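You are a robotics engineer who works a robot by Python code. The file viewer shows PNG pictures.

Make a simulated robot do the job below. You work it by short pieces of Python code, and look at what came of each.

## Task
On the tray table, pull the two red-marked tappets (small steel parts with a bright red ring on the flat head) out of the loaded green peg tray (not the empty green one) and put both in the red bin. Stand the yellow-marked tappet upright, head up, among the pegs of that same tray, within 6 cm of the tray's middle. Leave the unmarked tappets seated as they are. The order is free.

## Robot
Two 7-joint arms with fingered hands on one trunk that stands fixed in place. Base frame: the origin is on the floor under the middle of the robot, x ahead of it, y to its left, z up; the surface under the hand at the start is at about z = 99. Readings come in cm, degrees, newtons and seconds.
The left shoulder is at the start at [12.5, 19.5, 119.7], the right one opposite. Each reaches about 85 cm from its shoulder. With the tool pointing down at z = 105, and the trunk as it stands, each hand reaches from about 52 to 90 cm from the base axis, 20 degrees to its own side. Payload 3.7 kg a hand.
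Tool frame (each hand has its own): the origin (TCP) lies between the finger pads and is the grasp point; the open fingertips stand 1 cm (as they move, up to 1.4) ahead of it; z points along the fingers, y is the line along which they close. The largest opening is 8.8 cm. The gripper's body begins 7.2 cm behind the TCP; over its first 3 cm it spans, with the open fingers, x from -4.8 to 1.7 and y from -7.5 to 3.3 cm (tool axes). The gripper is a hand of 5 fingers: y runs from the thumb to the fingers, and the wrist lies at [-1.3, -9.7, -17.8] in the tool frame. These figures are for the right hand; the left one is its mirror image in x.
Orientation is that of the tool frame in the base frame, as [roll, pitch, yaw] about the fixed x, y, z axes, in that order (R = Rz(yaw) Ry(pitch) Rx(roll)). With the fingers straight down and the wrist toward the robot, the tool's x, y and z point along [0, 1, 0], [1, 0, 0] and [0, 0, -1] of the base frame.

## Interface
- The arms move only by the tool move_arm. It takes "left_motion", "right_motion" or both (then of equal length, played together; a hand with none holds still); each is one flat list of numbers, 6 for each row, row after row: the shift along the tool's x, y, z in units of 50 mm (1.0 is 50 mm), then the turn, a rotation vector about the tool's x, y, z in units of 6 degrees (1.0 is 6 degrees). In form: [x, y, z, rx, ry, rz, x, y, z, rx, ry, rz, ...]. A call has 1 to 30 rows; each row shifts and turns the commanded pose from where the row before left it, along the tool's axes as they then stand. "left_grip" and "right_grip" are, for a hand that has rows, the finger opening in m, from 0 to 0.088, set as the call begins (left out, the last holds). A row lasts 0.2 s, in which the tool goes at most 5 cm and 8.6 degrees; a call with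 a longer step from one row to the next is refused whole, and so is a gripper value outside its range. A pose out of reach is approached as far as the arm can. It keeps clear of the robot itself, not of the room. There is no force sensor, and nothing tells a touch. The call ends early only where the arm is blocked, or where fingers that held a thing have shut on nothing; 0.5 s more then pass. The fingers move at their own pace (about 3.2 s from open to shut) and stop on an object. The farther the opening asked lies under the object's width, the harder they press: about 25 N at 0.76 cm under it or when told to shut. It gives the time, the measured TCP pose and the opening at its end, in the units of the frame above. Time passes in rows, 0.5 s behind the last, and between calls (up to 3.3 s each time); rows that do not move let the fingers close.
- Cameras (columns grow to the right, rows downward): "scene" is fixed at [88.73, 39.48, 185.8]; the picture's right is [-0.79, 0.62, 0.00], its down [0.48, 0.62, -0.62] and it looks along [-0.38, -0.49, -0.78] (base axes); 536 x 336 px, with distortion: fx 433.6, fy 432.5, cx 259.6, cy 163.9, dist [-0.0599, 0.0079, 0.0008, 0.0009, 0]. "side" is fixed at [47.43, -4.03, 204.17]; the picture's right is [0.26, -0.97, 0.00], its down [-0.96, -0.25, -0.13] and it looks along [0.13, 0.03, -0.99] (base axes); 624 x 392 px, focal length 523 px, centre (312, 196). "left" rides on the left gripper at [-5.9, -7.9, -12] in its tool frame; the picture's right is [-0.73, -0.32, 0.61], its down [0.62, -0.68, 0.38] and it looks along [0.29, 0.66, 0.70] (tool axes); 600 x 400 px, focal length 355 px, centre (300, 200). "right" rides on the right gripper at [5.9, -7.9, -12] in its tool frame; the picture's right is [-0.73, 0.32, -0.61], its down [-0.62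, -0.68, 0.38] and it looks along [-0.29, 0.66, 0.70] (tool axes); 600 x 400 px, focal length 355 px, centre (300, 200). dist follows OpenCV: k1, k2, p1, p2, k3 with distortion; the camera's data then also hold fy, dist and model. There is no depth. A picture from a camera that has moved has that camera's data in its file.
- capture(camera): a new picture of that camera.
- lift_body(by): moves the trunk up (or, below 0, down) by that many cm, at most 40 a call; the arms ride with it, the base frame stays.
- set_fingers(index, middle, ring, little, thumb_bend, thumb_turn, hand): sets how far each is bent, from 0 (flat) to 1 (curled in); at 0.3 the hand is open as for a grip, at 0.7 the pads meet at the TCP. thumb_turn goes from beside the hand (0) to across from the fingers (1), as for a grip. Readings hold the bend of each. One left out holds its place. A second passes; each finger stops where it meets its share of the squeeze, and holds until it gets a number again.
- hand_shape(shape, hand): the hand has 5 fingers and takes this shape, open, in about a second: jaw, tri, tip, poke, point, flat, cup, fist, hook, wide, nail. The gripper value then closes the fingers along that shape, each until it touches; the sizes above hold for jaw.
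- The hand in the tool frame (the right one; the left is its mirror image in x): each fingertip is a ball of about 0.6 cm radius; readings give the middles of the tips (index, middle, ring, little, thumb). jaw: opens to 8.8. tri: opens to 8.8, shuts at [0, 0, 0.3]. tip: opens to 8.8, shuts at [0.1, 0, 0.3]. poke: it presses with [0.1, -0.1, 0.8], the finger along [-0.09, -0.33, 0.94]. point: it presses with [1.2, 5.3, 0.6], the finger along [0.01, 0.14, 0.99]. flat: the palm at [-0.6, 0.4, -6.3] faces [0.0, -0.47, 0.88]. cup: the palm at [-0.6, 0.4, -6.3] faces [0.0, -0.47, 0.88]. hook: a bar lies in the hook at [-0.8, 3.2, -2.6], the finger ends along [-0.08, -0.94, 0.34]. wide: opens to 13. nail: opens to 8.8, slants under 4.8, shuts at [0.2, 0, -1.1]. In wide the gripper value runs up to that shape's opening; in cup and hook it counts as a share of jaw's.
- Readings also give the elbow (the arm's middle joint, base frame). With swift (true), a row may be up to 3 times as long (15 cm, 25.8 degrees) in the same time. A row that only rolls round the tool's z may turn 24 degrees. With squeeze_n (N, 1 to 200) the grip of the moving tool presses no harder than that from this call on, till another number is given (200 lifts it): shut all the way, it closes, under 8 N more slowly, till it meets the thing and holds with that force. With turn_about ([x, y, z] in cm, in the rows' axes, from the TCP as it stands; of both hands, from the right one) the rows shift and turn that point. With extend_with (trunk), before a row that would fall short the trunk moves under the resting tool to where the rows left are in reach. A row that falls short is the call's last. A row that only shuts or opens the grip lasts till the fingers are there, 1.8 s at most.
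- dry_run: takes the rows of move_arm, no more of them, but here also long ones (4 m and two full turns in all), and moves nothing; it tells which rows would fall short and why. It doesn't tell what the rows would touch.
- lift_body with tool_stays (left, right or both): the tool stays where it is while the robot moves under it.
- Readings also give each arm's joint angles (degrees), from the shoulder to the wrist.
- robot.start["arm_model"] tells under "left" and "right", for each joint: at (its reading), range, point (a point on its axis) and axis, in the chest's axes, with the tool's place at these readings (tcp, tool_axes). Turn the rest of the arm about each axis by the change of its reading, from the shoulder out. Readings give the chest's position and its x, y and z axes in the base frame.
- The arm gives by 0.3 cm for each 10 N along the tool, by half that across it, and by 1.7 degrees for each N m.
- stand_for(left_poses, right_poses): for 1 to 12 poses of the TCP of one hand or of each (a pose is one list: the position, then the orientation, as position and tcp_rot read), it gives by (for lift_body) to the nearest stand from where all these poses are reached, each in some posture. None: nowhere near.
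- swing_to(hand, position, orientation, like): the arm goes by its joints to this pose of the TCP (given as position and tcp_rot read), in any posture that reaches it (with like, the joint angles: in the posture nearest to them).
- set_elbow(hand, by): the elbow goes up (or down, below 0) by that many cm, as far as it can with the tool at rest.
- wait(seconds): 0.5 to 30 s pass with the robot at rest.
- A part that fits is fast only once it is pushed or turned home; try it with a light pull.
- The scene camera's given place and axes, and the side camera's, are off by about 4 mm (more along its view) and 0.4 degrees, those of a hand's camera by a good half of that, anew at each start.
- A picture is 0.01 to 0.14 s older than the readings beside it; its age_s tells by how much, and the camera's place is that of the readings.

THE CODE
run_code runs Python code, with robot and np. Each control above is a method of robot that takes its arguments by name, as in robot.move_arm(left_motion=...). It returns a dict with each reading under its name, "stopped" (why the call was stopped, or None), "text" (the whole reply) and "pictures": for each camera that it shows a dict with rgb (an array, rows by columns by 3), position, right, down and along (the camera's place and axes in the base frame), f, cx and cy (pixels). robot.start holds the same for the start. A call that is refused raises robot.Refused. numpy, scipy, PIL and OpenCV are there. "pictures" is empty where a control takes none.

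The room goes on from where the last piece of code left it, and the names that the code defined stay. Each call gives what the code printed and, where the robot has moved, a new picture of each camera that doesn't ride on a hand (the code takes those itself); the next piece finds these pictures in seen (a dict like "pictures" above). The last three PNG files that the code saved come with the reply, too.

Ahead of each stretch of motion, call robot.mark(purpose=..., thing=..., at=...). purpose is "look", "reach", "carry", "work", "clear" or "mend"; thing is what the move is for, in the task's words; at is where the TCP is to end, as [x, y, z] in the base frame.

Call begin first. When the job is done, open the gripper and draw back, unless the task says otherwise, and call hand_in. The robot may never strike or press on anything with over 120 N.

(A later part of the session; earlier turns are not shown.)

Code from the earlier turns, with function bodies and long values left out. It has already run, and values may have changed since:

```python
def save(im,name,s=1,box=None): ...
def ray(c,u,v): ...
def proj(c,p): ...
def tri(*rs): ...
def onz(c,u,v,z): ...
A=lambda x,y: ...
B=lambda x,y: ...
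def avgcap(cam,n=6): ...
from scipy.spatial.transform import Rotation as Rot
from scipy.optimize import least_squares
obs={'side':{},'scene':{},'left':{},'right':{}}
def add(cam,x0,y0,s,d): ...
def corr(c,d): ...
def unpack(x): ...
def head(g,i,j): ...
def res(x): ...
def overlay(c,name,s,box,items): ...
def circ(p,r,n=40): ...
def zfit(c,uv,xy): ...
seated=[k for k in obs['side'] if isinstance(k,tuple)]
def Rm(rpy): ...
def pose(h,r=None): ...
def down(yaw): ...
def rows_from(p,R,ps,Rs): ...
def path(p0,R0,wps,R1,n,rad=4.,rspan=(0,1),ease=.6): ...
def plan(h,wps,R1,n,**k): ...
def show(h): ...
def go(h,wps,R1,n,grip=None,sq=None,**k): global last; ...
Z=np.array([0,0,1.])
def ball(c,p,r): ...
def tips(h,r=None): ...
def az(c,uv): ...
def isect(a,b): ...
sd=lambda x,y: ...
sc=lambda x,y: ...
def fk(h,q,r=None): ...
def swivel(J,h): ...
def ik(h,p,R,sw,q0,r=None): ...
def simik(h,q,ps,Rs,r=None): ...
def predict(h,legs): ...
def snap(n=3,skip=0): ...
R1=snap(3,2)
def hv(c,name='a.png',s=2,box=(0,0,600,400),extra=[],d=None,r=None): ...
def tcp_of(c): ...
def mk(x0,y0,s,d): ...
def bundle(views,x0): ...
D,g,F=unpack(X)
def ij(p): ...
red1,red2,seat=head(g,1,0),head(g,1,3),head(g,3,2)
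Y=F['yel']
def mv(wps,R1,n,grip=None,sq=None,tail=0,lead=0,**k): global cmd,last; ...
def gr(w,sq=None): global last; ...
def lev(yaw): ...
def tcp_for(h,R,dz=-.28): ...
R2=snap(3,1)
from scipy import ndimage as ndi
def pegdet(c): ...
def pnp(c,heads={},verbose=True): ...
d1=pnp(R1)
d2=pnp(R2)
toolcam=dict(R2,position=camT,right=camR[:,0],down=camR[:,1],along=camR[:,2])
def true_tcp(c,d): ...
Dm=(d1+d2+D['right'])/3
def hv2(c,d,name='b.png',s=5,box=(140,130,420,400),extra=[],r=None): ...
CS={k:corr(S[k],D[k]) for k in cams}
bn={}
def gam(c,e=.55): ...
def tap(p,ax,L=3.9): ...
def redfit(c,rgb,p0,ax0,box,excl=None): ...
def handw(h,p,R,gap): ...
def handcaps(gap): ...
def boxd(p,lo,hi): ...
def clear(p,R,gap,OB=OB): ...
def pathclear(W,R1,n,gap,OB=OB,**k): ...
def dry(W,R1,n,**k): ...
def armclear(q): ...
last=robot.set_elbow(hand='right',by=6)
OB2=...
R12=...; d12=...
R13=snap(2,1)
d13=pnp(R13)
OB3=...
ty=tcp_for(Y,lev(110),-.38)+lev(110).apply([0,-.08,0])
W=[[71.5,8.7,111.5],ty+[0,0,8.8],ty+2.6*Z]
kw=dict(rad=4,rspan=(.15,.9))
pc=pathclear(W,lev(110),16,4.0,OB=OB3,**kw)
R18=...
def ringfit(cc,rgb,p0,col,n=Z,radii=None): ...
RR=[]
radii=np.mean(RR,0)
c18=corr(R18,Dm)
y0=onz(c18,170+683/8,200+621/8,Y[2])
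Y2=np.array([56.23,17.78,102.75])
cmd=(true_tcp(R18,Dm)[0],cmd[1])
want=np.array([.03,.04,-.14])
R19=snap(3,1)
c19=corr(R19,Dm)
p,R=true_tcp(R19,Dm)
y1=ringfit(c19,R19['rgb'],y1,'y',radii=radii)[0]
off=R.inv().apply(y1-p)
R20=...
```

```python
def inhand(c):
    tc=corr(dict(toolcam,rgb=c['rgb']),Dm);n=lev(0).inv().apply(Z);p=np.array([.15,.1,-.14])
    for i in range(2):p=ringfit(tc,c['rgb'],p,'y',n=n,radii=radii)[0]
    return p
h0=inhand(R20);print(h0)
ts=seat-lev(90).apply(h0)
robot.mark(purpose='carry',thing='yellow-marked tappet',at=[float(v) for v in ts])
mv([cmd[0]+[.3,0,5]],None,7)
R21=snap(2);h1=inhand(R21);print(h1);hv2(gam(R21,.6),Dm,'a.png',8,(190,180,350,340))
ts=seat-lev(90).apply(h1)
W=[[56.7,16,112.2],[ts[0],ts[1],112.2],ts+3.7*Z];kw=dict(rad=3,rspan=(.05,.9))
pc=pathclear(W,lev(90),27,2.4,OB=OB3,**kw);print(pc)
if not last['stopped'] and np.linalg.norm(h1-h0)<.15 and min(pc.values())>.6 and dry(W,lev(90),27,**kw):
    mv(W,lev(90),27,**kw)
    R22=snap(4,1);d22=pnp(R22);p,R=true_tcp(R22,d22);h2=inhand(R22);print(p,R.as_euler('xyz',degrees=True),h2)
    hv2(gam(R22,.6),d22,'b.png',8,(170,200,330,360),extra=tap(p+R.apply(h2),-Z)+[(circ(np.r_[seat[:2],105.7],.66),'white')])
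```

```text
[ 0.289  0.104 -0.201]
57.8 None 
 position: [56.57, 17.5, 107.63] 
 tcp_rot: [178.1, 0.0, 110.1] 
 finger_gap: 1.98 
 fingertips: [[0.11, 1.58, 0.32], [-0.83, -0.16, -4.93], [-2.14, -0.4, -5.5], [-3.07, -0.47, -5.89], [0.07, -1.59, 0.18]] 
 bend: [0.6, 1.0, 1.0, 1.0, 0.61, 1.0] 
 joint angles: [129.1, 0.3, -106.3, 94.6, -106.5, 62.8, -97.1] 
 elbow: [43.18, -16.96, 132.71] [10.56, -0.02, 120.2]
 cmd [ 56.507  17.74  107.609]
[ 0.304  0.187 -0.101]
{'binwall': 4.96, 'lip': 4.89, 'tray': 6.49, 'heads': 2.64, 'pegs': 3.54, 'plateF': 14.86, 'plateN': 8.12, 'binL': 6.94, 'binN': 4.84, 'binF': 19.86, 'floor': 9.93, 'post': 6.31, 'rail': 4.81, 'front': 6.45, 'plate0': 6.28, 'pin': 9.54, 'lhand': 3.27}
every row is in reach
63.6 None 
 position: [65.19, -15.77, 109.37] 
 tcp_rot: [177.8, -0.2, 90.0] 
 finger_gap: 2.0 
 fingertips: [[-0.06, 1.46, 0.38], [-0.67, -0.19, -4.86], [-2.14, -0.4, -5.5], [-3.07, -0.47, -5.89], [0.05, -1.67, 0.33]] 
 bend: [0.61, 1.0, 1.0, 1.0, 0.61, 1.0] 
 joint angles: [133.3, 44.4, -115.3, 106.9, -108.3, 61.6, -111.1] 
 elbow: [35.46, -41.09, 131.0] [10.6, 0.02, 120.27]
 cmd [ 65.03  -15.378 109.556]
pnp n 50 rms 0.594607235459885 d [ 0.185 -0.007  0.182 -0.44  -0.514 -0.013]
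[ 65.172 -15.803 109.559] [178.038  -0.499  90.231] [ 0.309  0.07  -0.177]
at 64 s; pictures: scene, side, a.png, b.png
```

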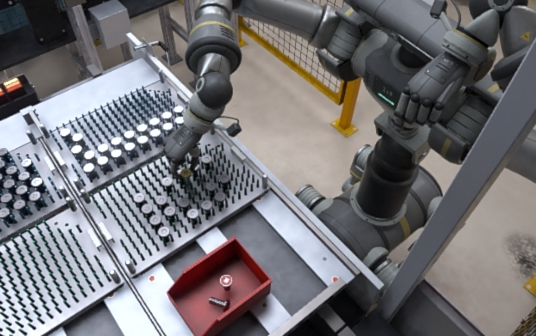

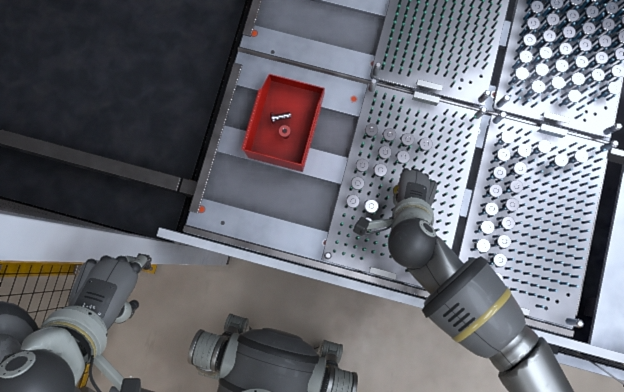

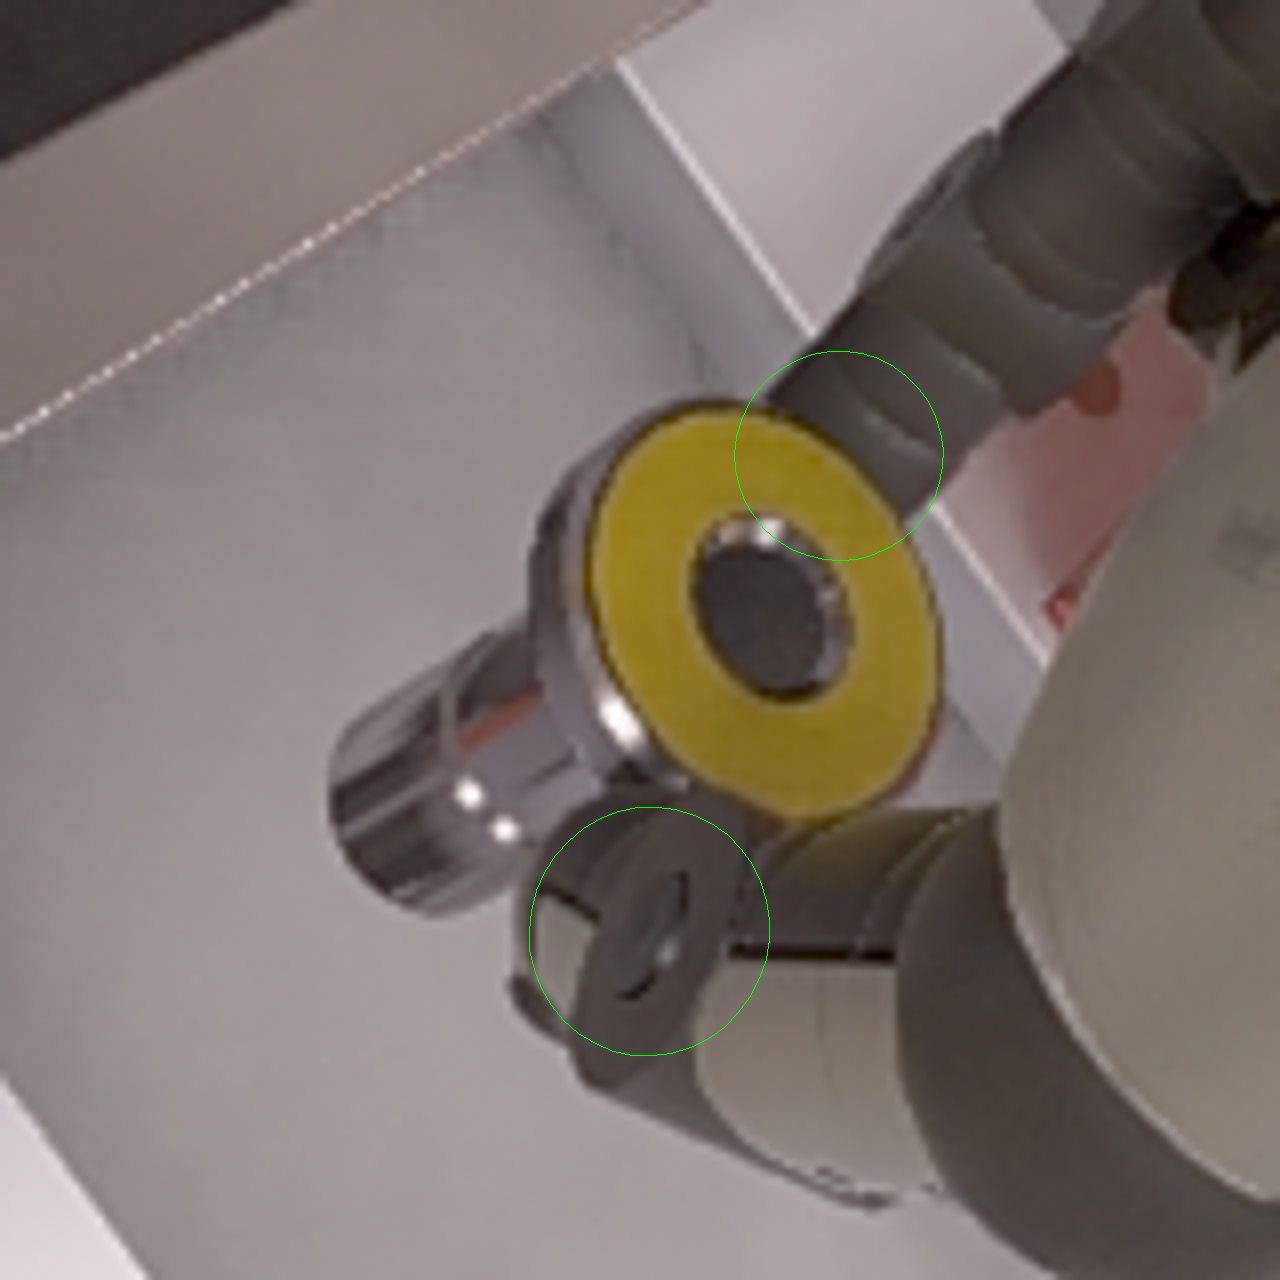

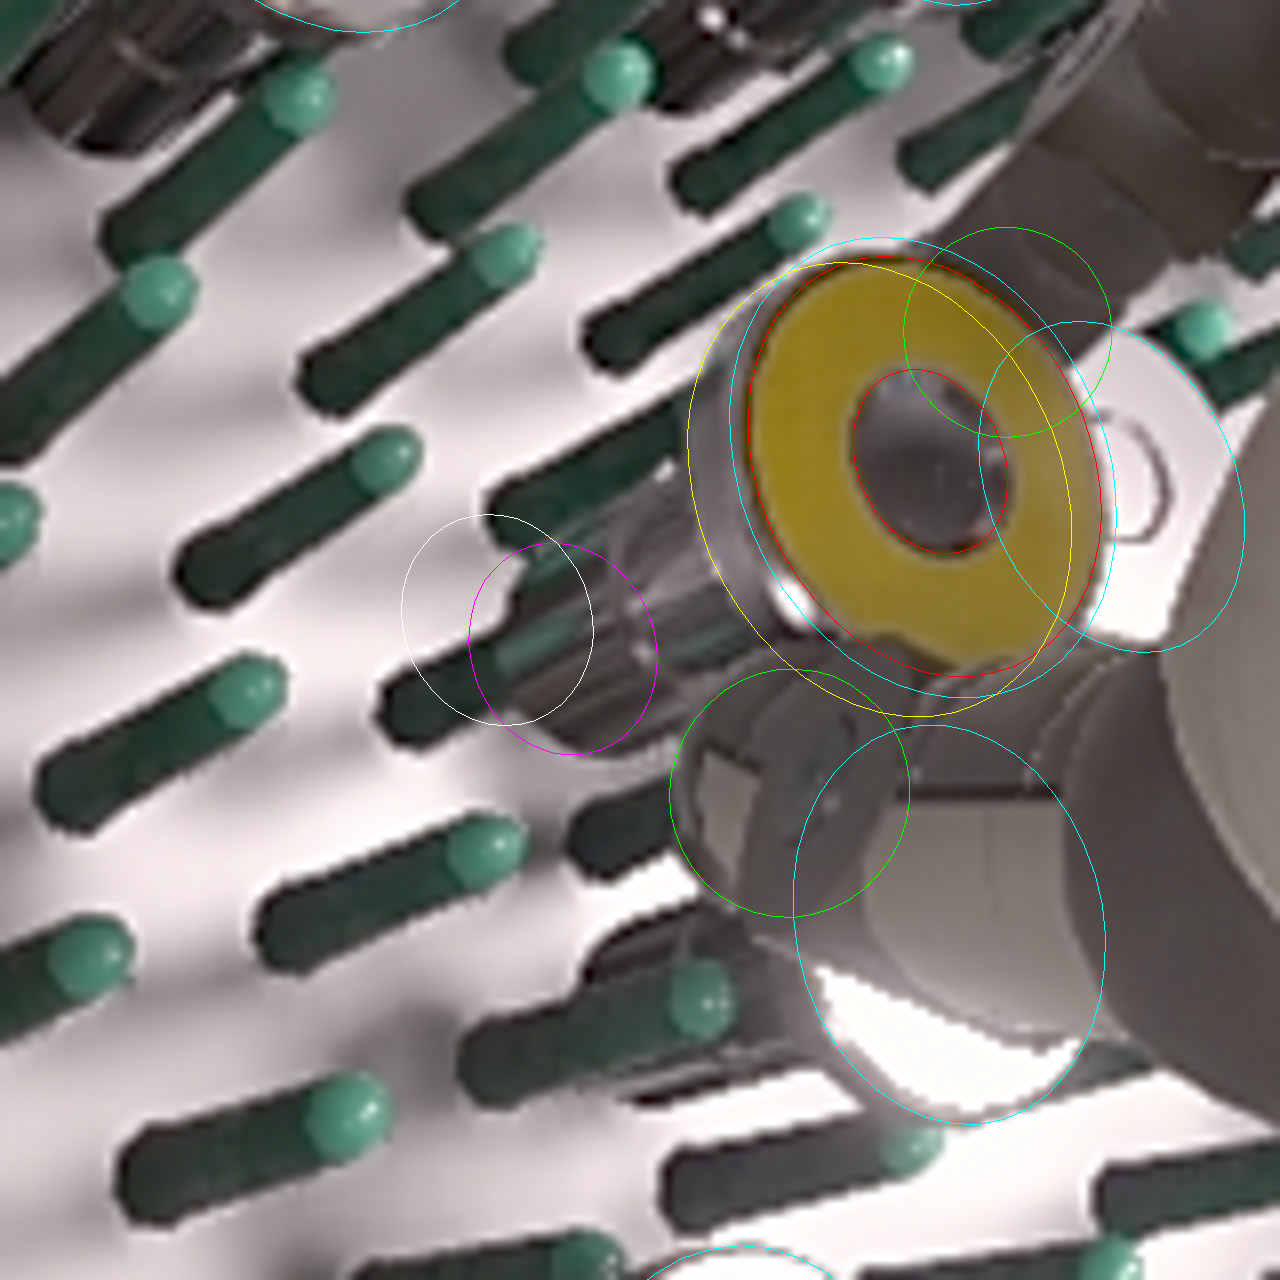

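```python
def stemfit(cc,ptsuv,z,r=.66):
    Pp=np.array([onz(cc,u,v,z)[:2] for u,v in ptsuv]);s=least_squares(lambda x:np.linalg.norm(Pp-x,axis=1)-r,Pp.mean(0)+[.3,-.3]);return np.r_[s.x,z],s.fun
c22=corr(R22,d22);p,R=true_tcp(R22,d22);hw=p+R.apply((h2*2+h1)/3)
sb,e=stemfit(c22,[(170+x/8,200+y/8) for x,y in [(512,590),(496,650),(506,705),(545,745),(600,757)]],hw[2]-3.9);print(hw,sb,e,seat)
a=(hw-sb)/np.linalg.norm(hw-sb);rv=np.cross(a,Z);print(np.degrees(rv))
Q=Rot.from_rotvec(rv*.9);Rn=Q*cmd[1]
pn=np.r_[seat[:2],105.3]-Q.apply(sb-p);print(pn,pn-p)
cmd=(p,cmd[1])
mv([pn],Rn,3)
R23=snap(4,1);d23=pnp(R23);p,R=true_tcp(R23,d23);h3=inhand(R23);print(p,R.as_euler('xyz',degrees=True),h3,p+R.apply(h3))
hv2(gam(R23,.6),d23,'b.png',8,(170,200,330,360),extra=tap(p+R.apply(h3),-Z)+[(circ(np.r_[seat[:2],(p+R.apply(h3))[2]-3.9],.66),'white')])
```

```text
[ 65.275 -15.497 109.716] [ 65.308 -15.665 105.816] [-0.016 -0.011  0.023  0.004 -0.024] [ 65.213 -15.074 105.964]
[ 2.468  0.483 -0.   ]
[ 65.106 -15.357 109.035] [-0.067  0.446 -0.524]
64.6 None 
 position: [65.21, -15.07, 109.04] 
 tcp_rot: [178.6, -2.2, 90.2] 
 finger_gap: 2.0 
 fingertips: [[-0.06, 1.46, 0.38], [-0.67, -0.19, -4.86], [-2.14, -0.4, -5.5], [-3.07, -0.47, -5.89], [0.05, -1.67, 0.33]] 
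 bend: [0.61, 1.0, 1.0, 1.0, 0.61, 1.0] 
 joint angles: [132.3, 44.4, -114.7, 106.5, -107.6, 60.3, -110.6] 
 elbow: [35.57, -40.93, 130.31] [10.61, 0.03, 120.27]
 cmd [ 65.106 -15.357 109.035]
pnp n 44 rms 0.6552653997834162 d [ 0.407  0.008  0.182 -0.415 -0.61   0.1  ]
[ 65.182 -15.208 109.042] [178.728  -2.439  90.272] [ 0.315  0.058 -0.194] [ 65.234 -14.902 109.251]
at 65 s; pictures: scene, side, b.png
```

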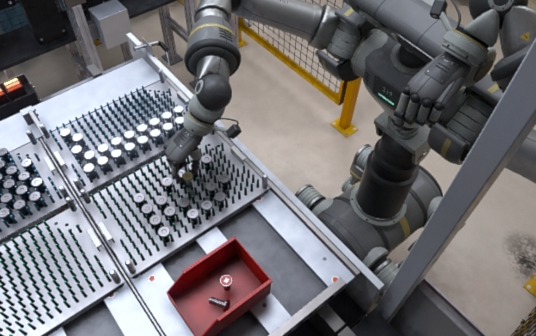

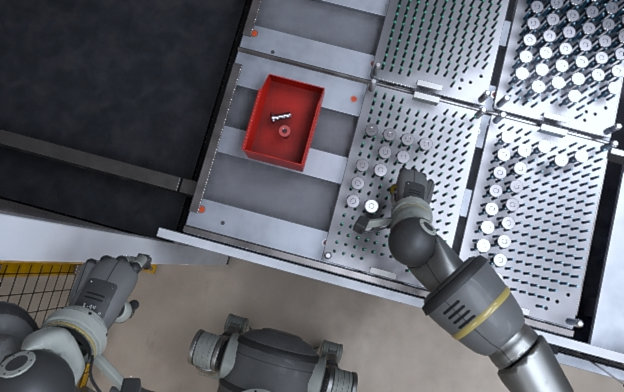

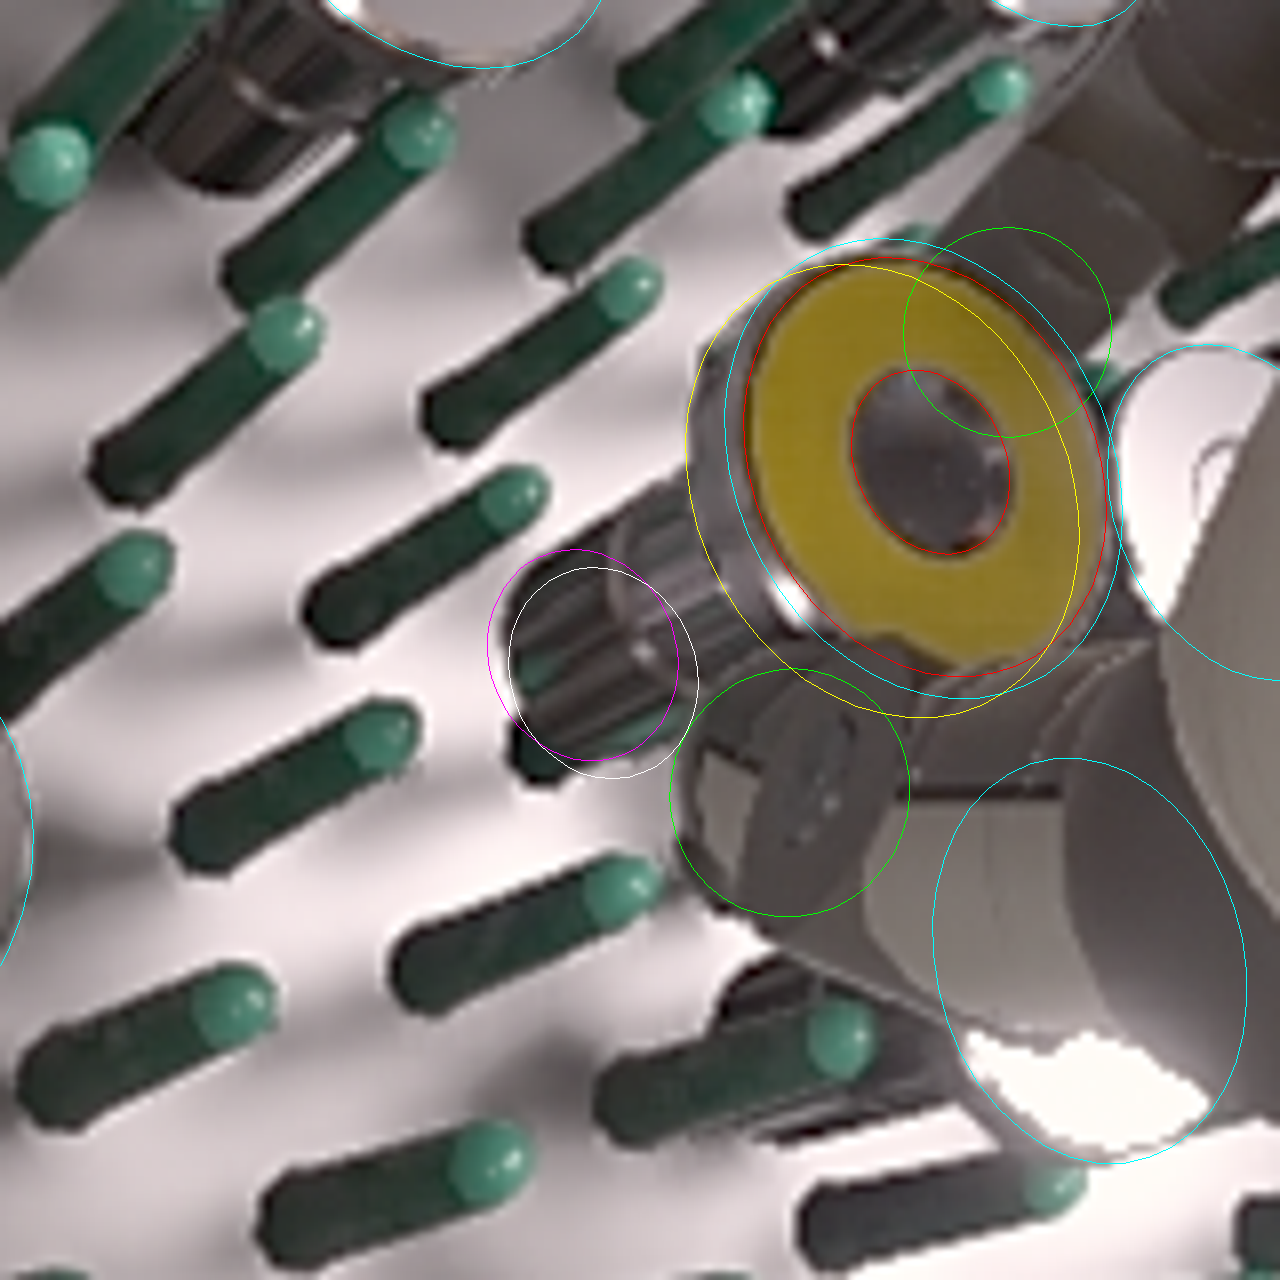

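```python
cmd=(p,cmd[1])
mv([p+[-.04,-.07,-3.27]],None,7)
R24=snap(3,1);d24=pnp(R24);p,R=true_tcp(R24,d24);h4=inhand(R24);print(p,h4,p+R.apply(h4),seat)
hv2(gam(R24,.6),d24,'b.png',6,(150,170,360,380),extra=tap(seat,-Z))
```

```text
66.3 None 
 position: [65.13, -15.21, 105.68] 
 tcp_rot: [178.6, -2.2, 90.1] 
 finger_gap: 2.0 
 fingertips: [[-0.06, 1.46, 0.38], [-0.67, -0.19, -4.86], [-2.14, -0.4, -5.5], [-3.07, -0.47, -5.89], [0.05, -1.67, 0.33]] 
 bend: [0.61, 1.0, 1.0, 1.0, 0.61, 1.0] 
 joint angles: [129.0, 44.8, -115.9, 107.7, -112.3, 58.5, -107.7] 
 elbow: [36.26, -40.94, 129.17] [10.61, 0.04, 120.27]
 cmd [ 65.142 -15.278 105.772]
pnp n 43 rms 0.6221159450975411 d [ 0.173 -0.009  0.133 -0.39  -0.552  0.032]
[ 65.061 -15.333 105.822] [ 0.321  0.044 -0.211] [ 65.098 -15.02  106.047] [ 65.213 -15.074 105.964]
at 66 s; pictures: scene, side, b.png
```

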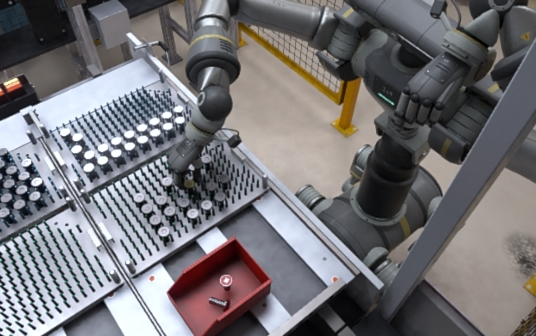

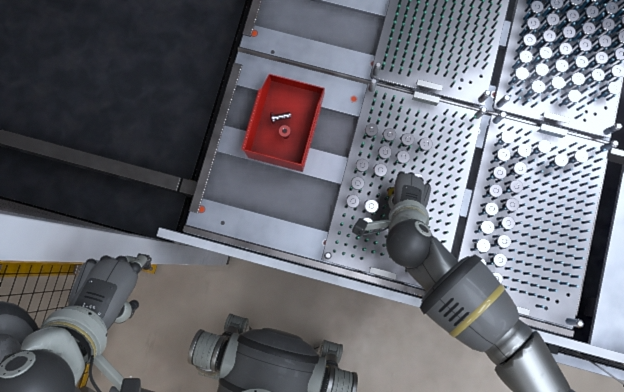

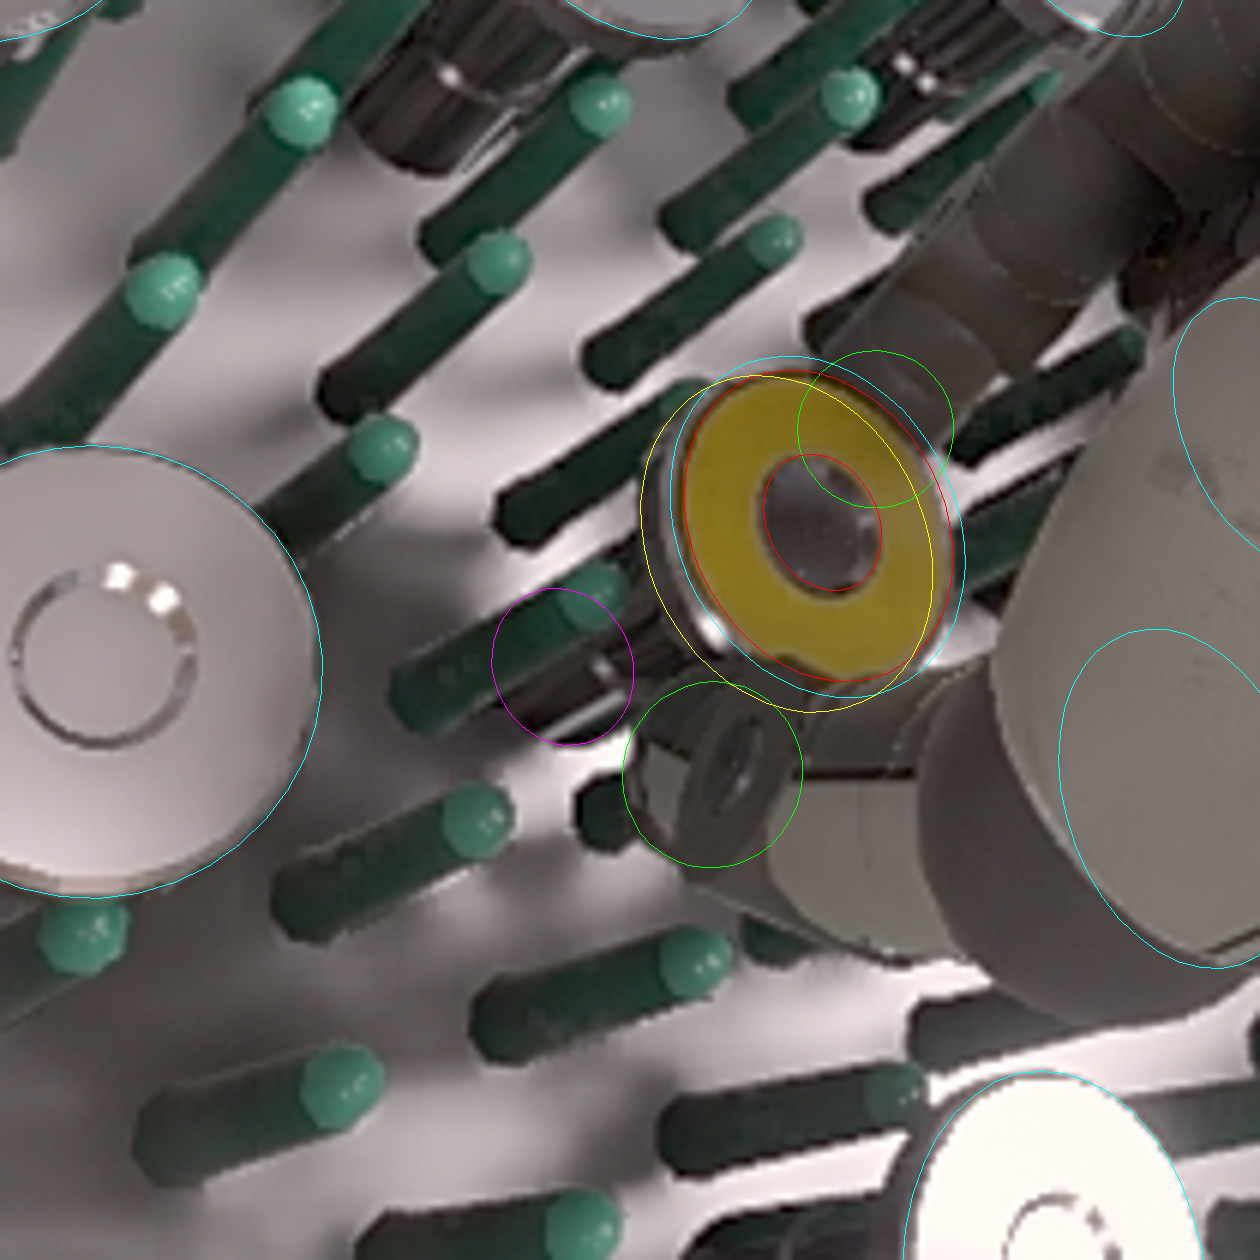

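```python
W=[cmd[0]+9*Z,[57,-27,124]]
if dry(W,down(90),13,rad=5):
    robot.mark(purpose='clear',thing='yellow-marked tappet',at=[57,-27,124])
    gr(.038)
    R25=snap(2);d25=pnp(R25);print('yellow',ringfit(corr(R25,d25),R25['rgb'],seat,'y',radii=radii)[0]);hv2(gam(R25,.6),d25,'a.png',6,(150,170,360,380),extra=tap(seat,-Z))
    mv(W,down(90),13,grip=.088,rad=5)
E={k:avgcap(k,4) for k in ['scene','side']}
it=[(circ(head(g,*k),1.25),'cyan') for k in seated]
mid=head(g,2.25,2.5);print('middle',mid,'dist',np.linalg.norm((seat-mid)[:2]),len(seated))
overlay(corr(E['side'],D['side']),'b.png',4,(180,60,520,310),it+[(circ(mid,6),'yellow')]+[([bn[k]],'lime') for k in bn])
overlay(corr(E['scene'],D['scene']),'c.png',4,(60,110,360,336),it)
```

```text
every row is in reach
68.2 None 
 position: [65.11, -15.19, 105.7] 
 tcp_rot: [178.6, -2.2, 90.2] 
 finger_gap: 3.87 
 fingertips: [[-0.03, 2.47, 0.27], [-0.72, -0.4, -4.0], [-2.04, -0.58, -4.68], [-2.93, -0.71, -5.22], [0.02, -2.68, 0.33]] 
 bend: [0.52, 0.93, 0.96, 0.96, 0.5, 1.0] 
 joint angles: [129.0, 44.8, -115.8, 107.7, -112.3, 58.5, -107.6] 
 elbow: [36.26, -40.94, 129.17] [10.59, 0.03, 120.27]
pnp n 44 rms 0.6469180591199807 d [ 0.153 -0.027  0.16  -0.441 -0.517  0.007]
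yellow [ 65.121 -15.186 105.799]
71.3 None 
 position: [56.76, -26.86, 124.11] 
 tcp_rot: [-179.9, 0.0, 90.2] 
 finger_gap: 8.28 
 fingertips: [[0.05, 4.94, 0.16], [-0.79, -0.27, -3.99], [-2.06, -0.63, -4.54], [-2.93, -0.71, -5.22], [0.03, -4.97, 0.09]] 
 bend: [0.31, 0.93, 0.95, 0.96, 0.33, 0.97] 
 joint angles: [151.9, 62.8, -108.2, 109.4, -88.5, 79.8, -134.4] 
 elbow: [25.36, -47.88, 131.94] [10.57, 0.04, 120.14]
 cmd [ 57. -27. 124.]
middle [ 67.91  -16.879 105.964] dist 3.2447252266095536 16
at 71 s; pictures: scene, side, a.png, b.png, c.png
```

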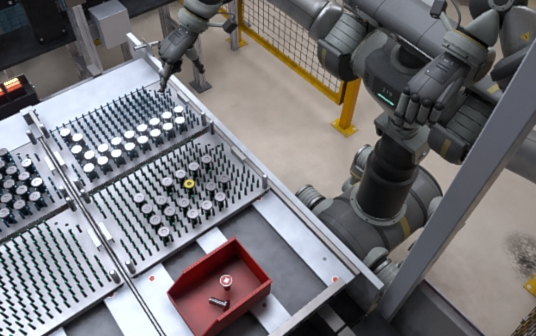

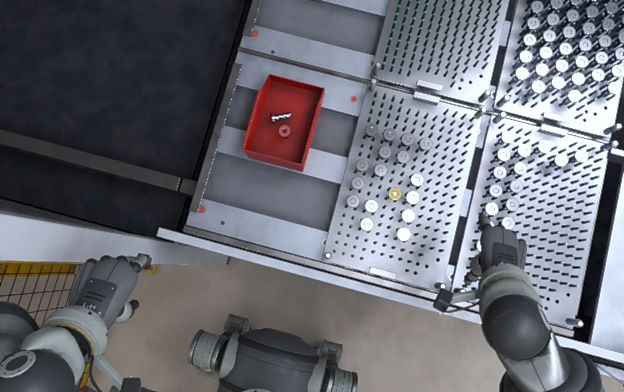

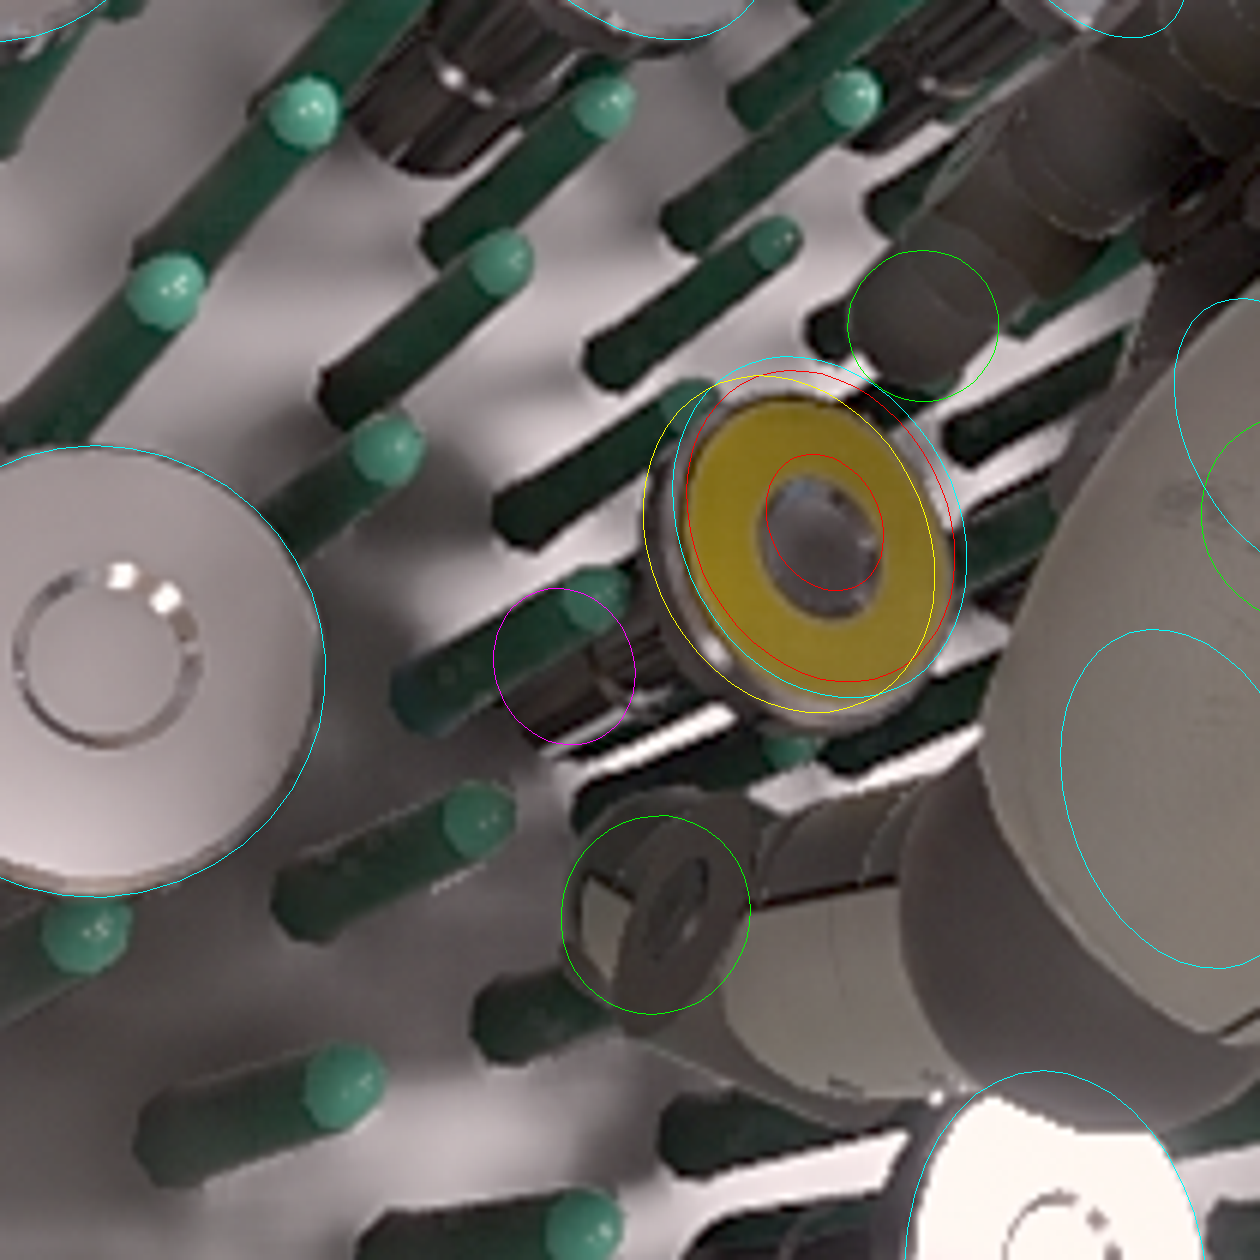

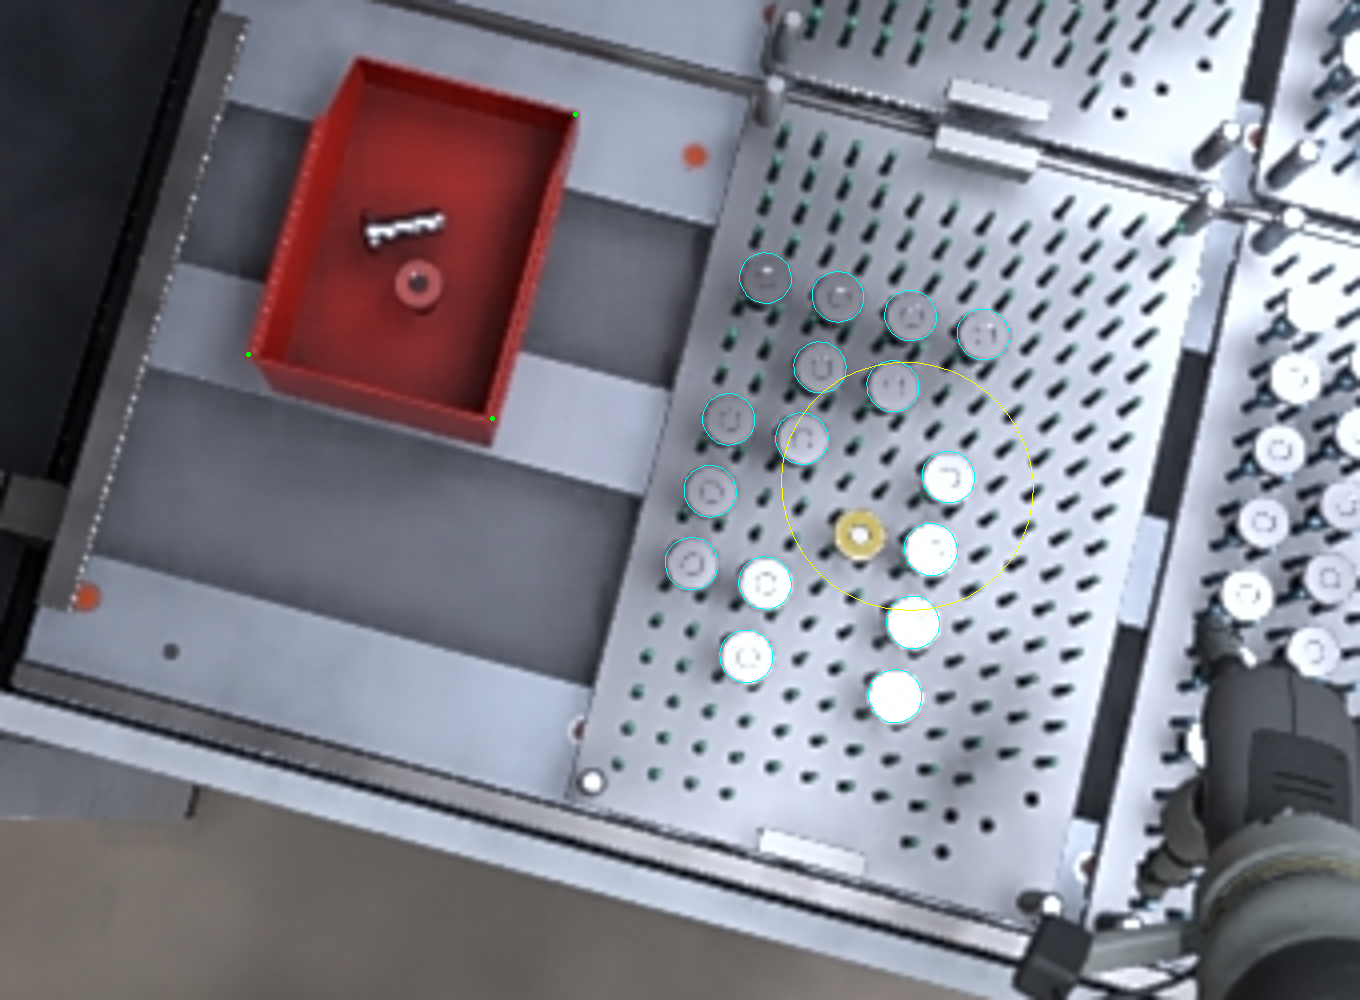

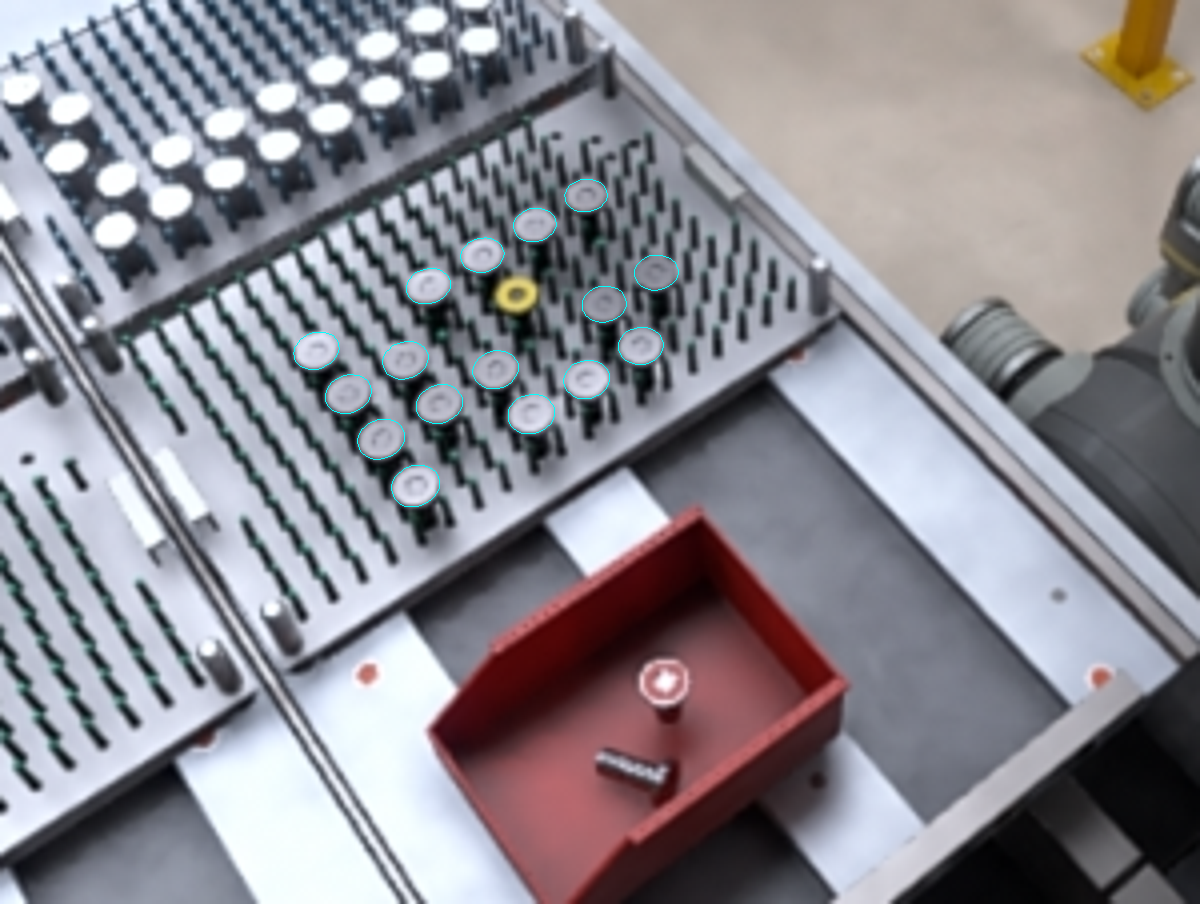

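Request:
hand_in()

```text
Handed in.
```

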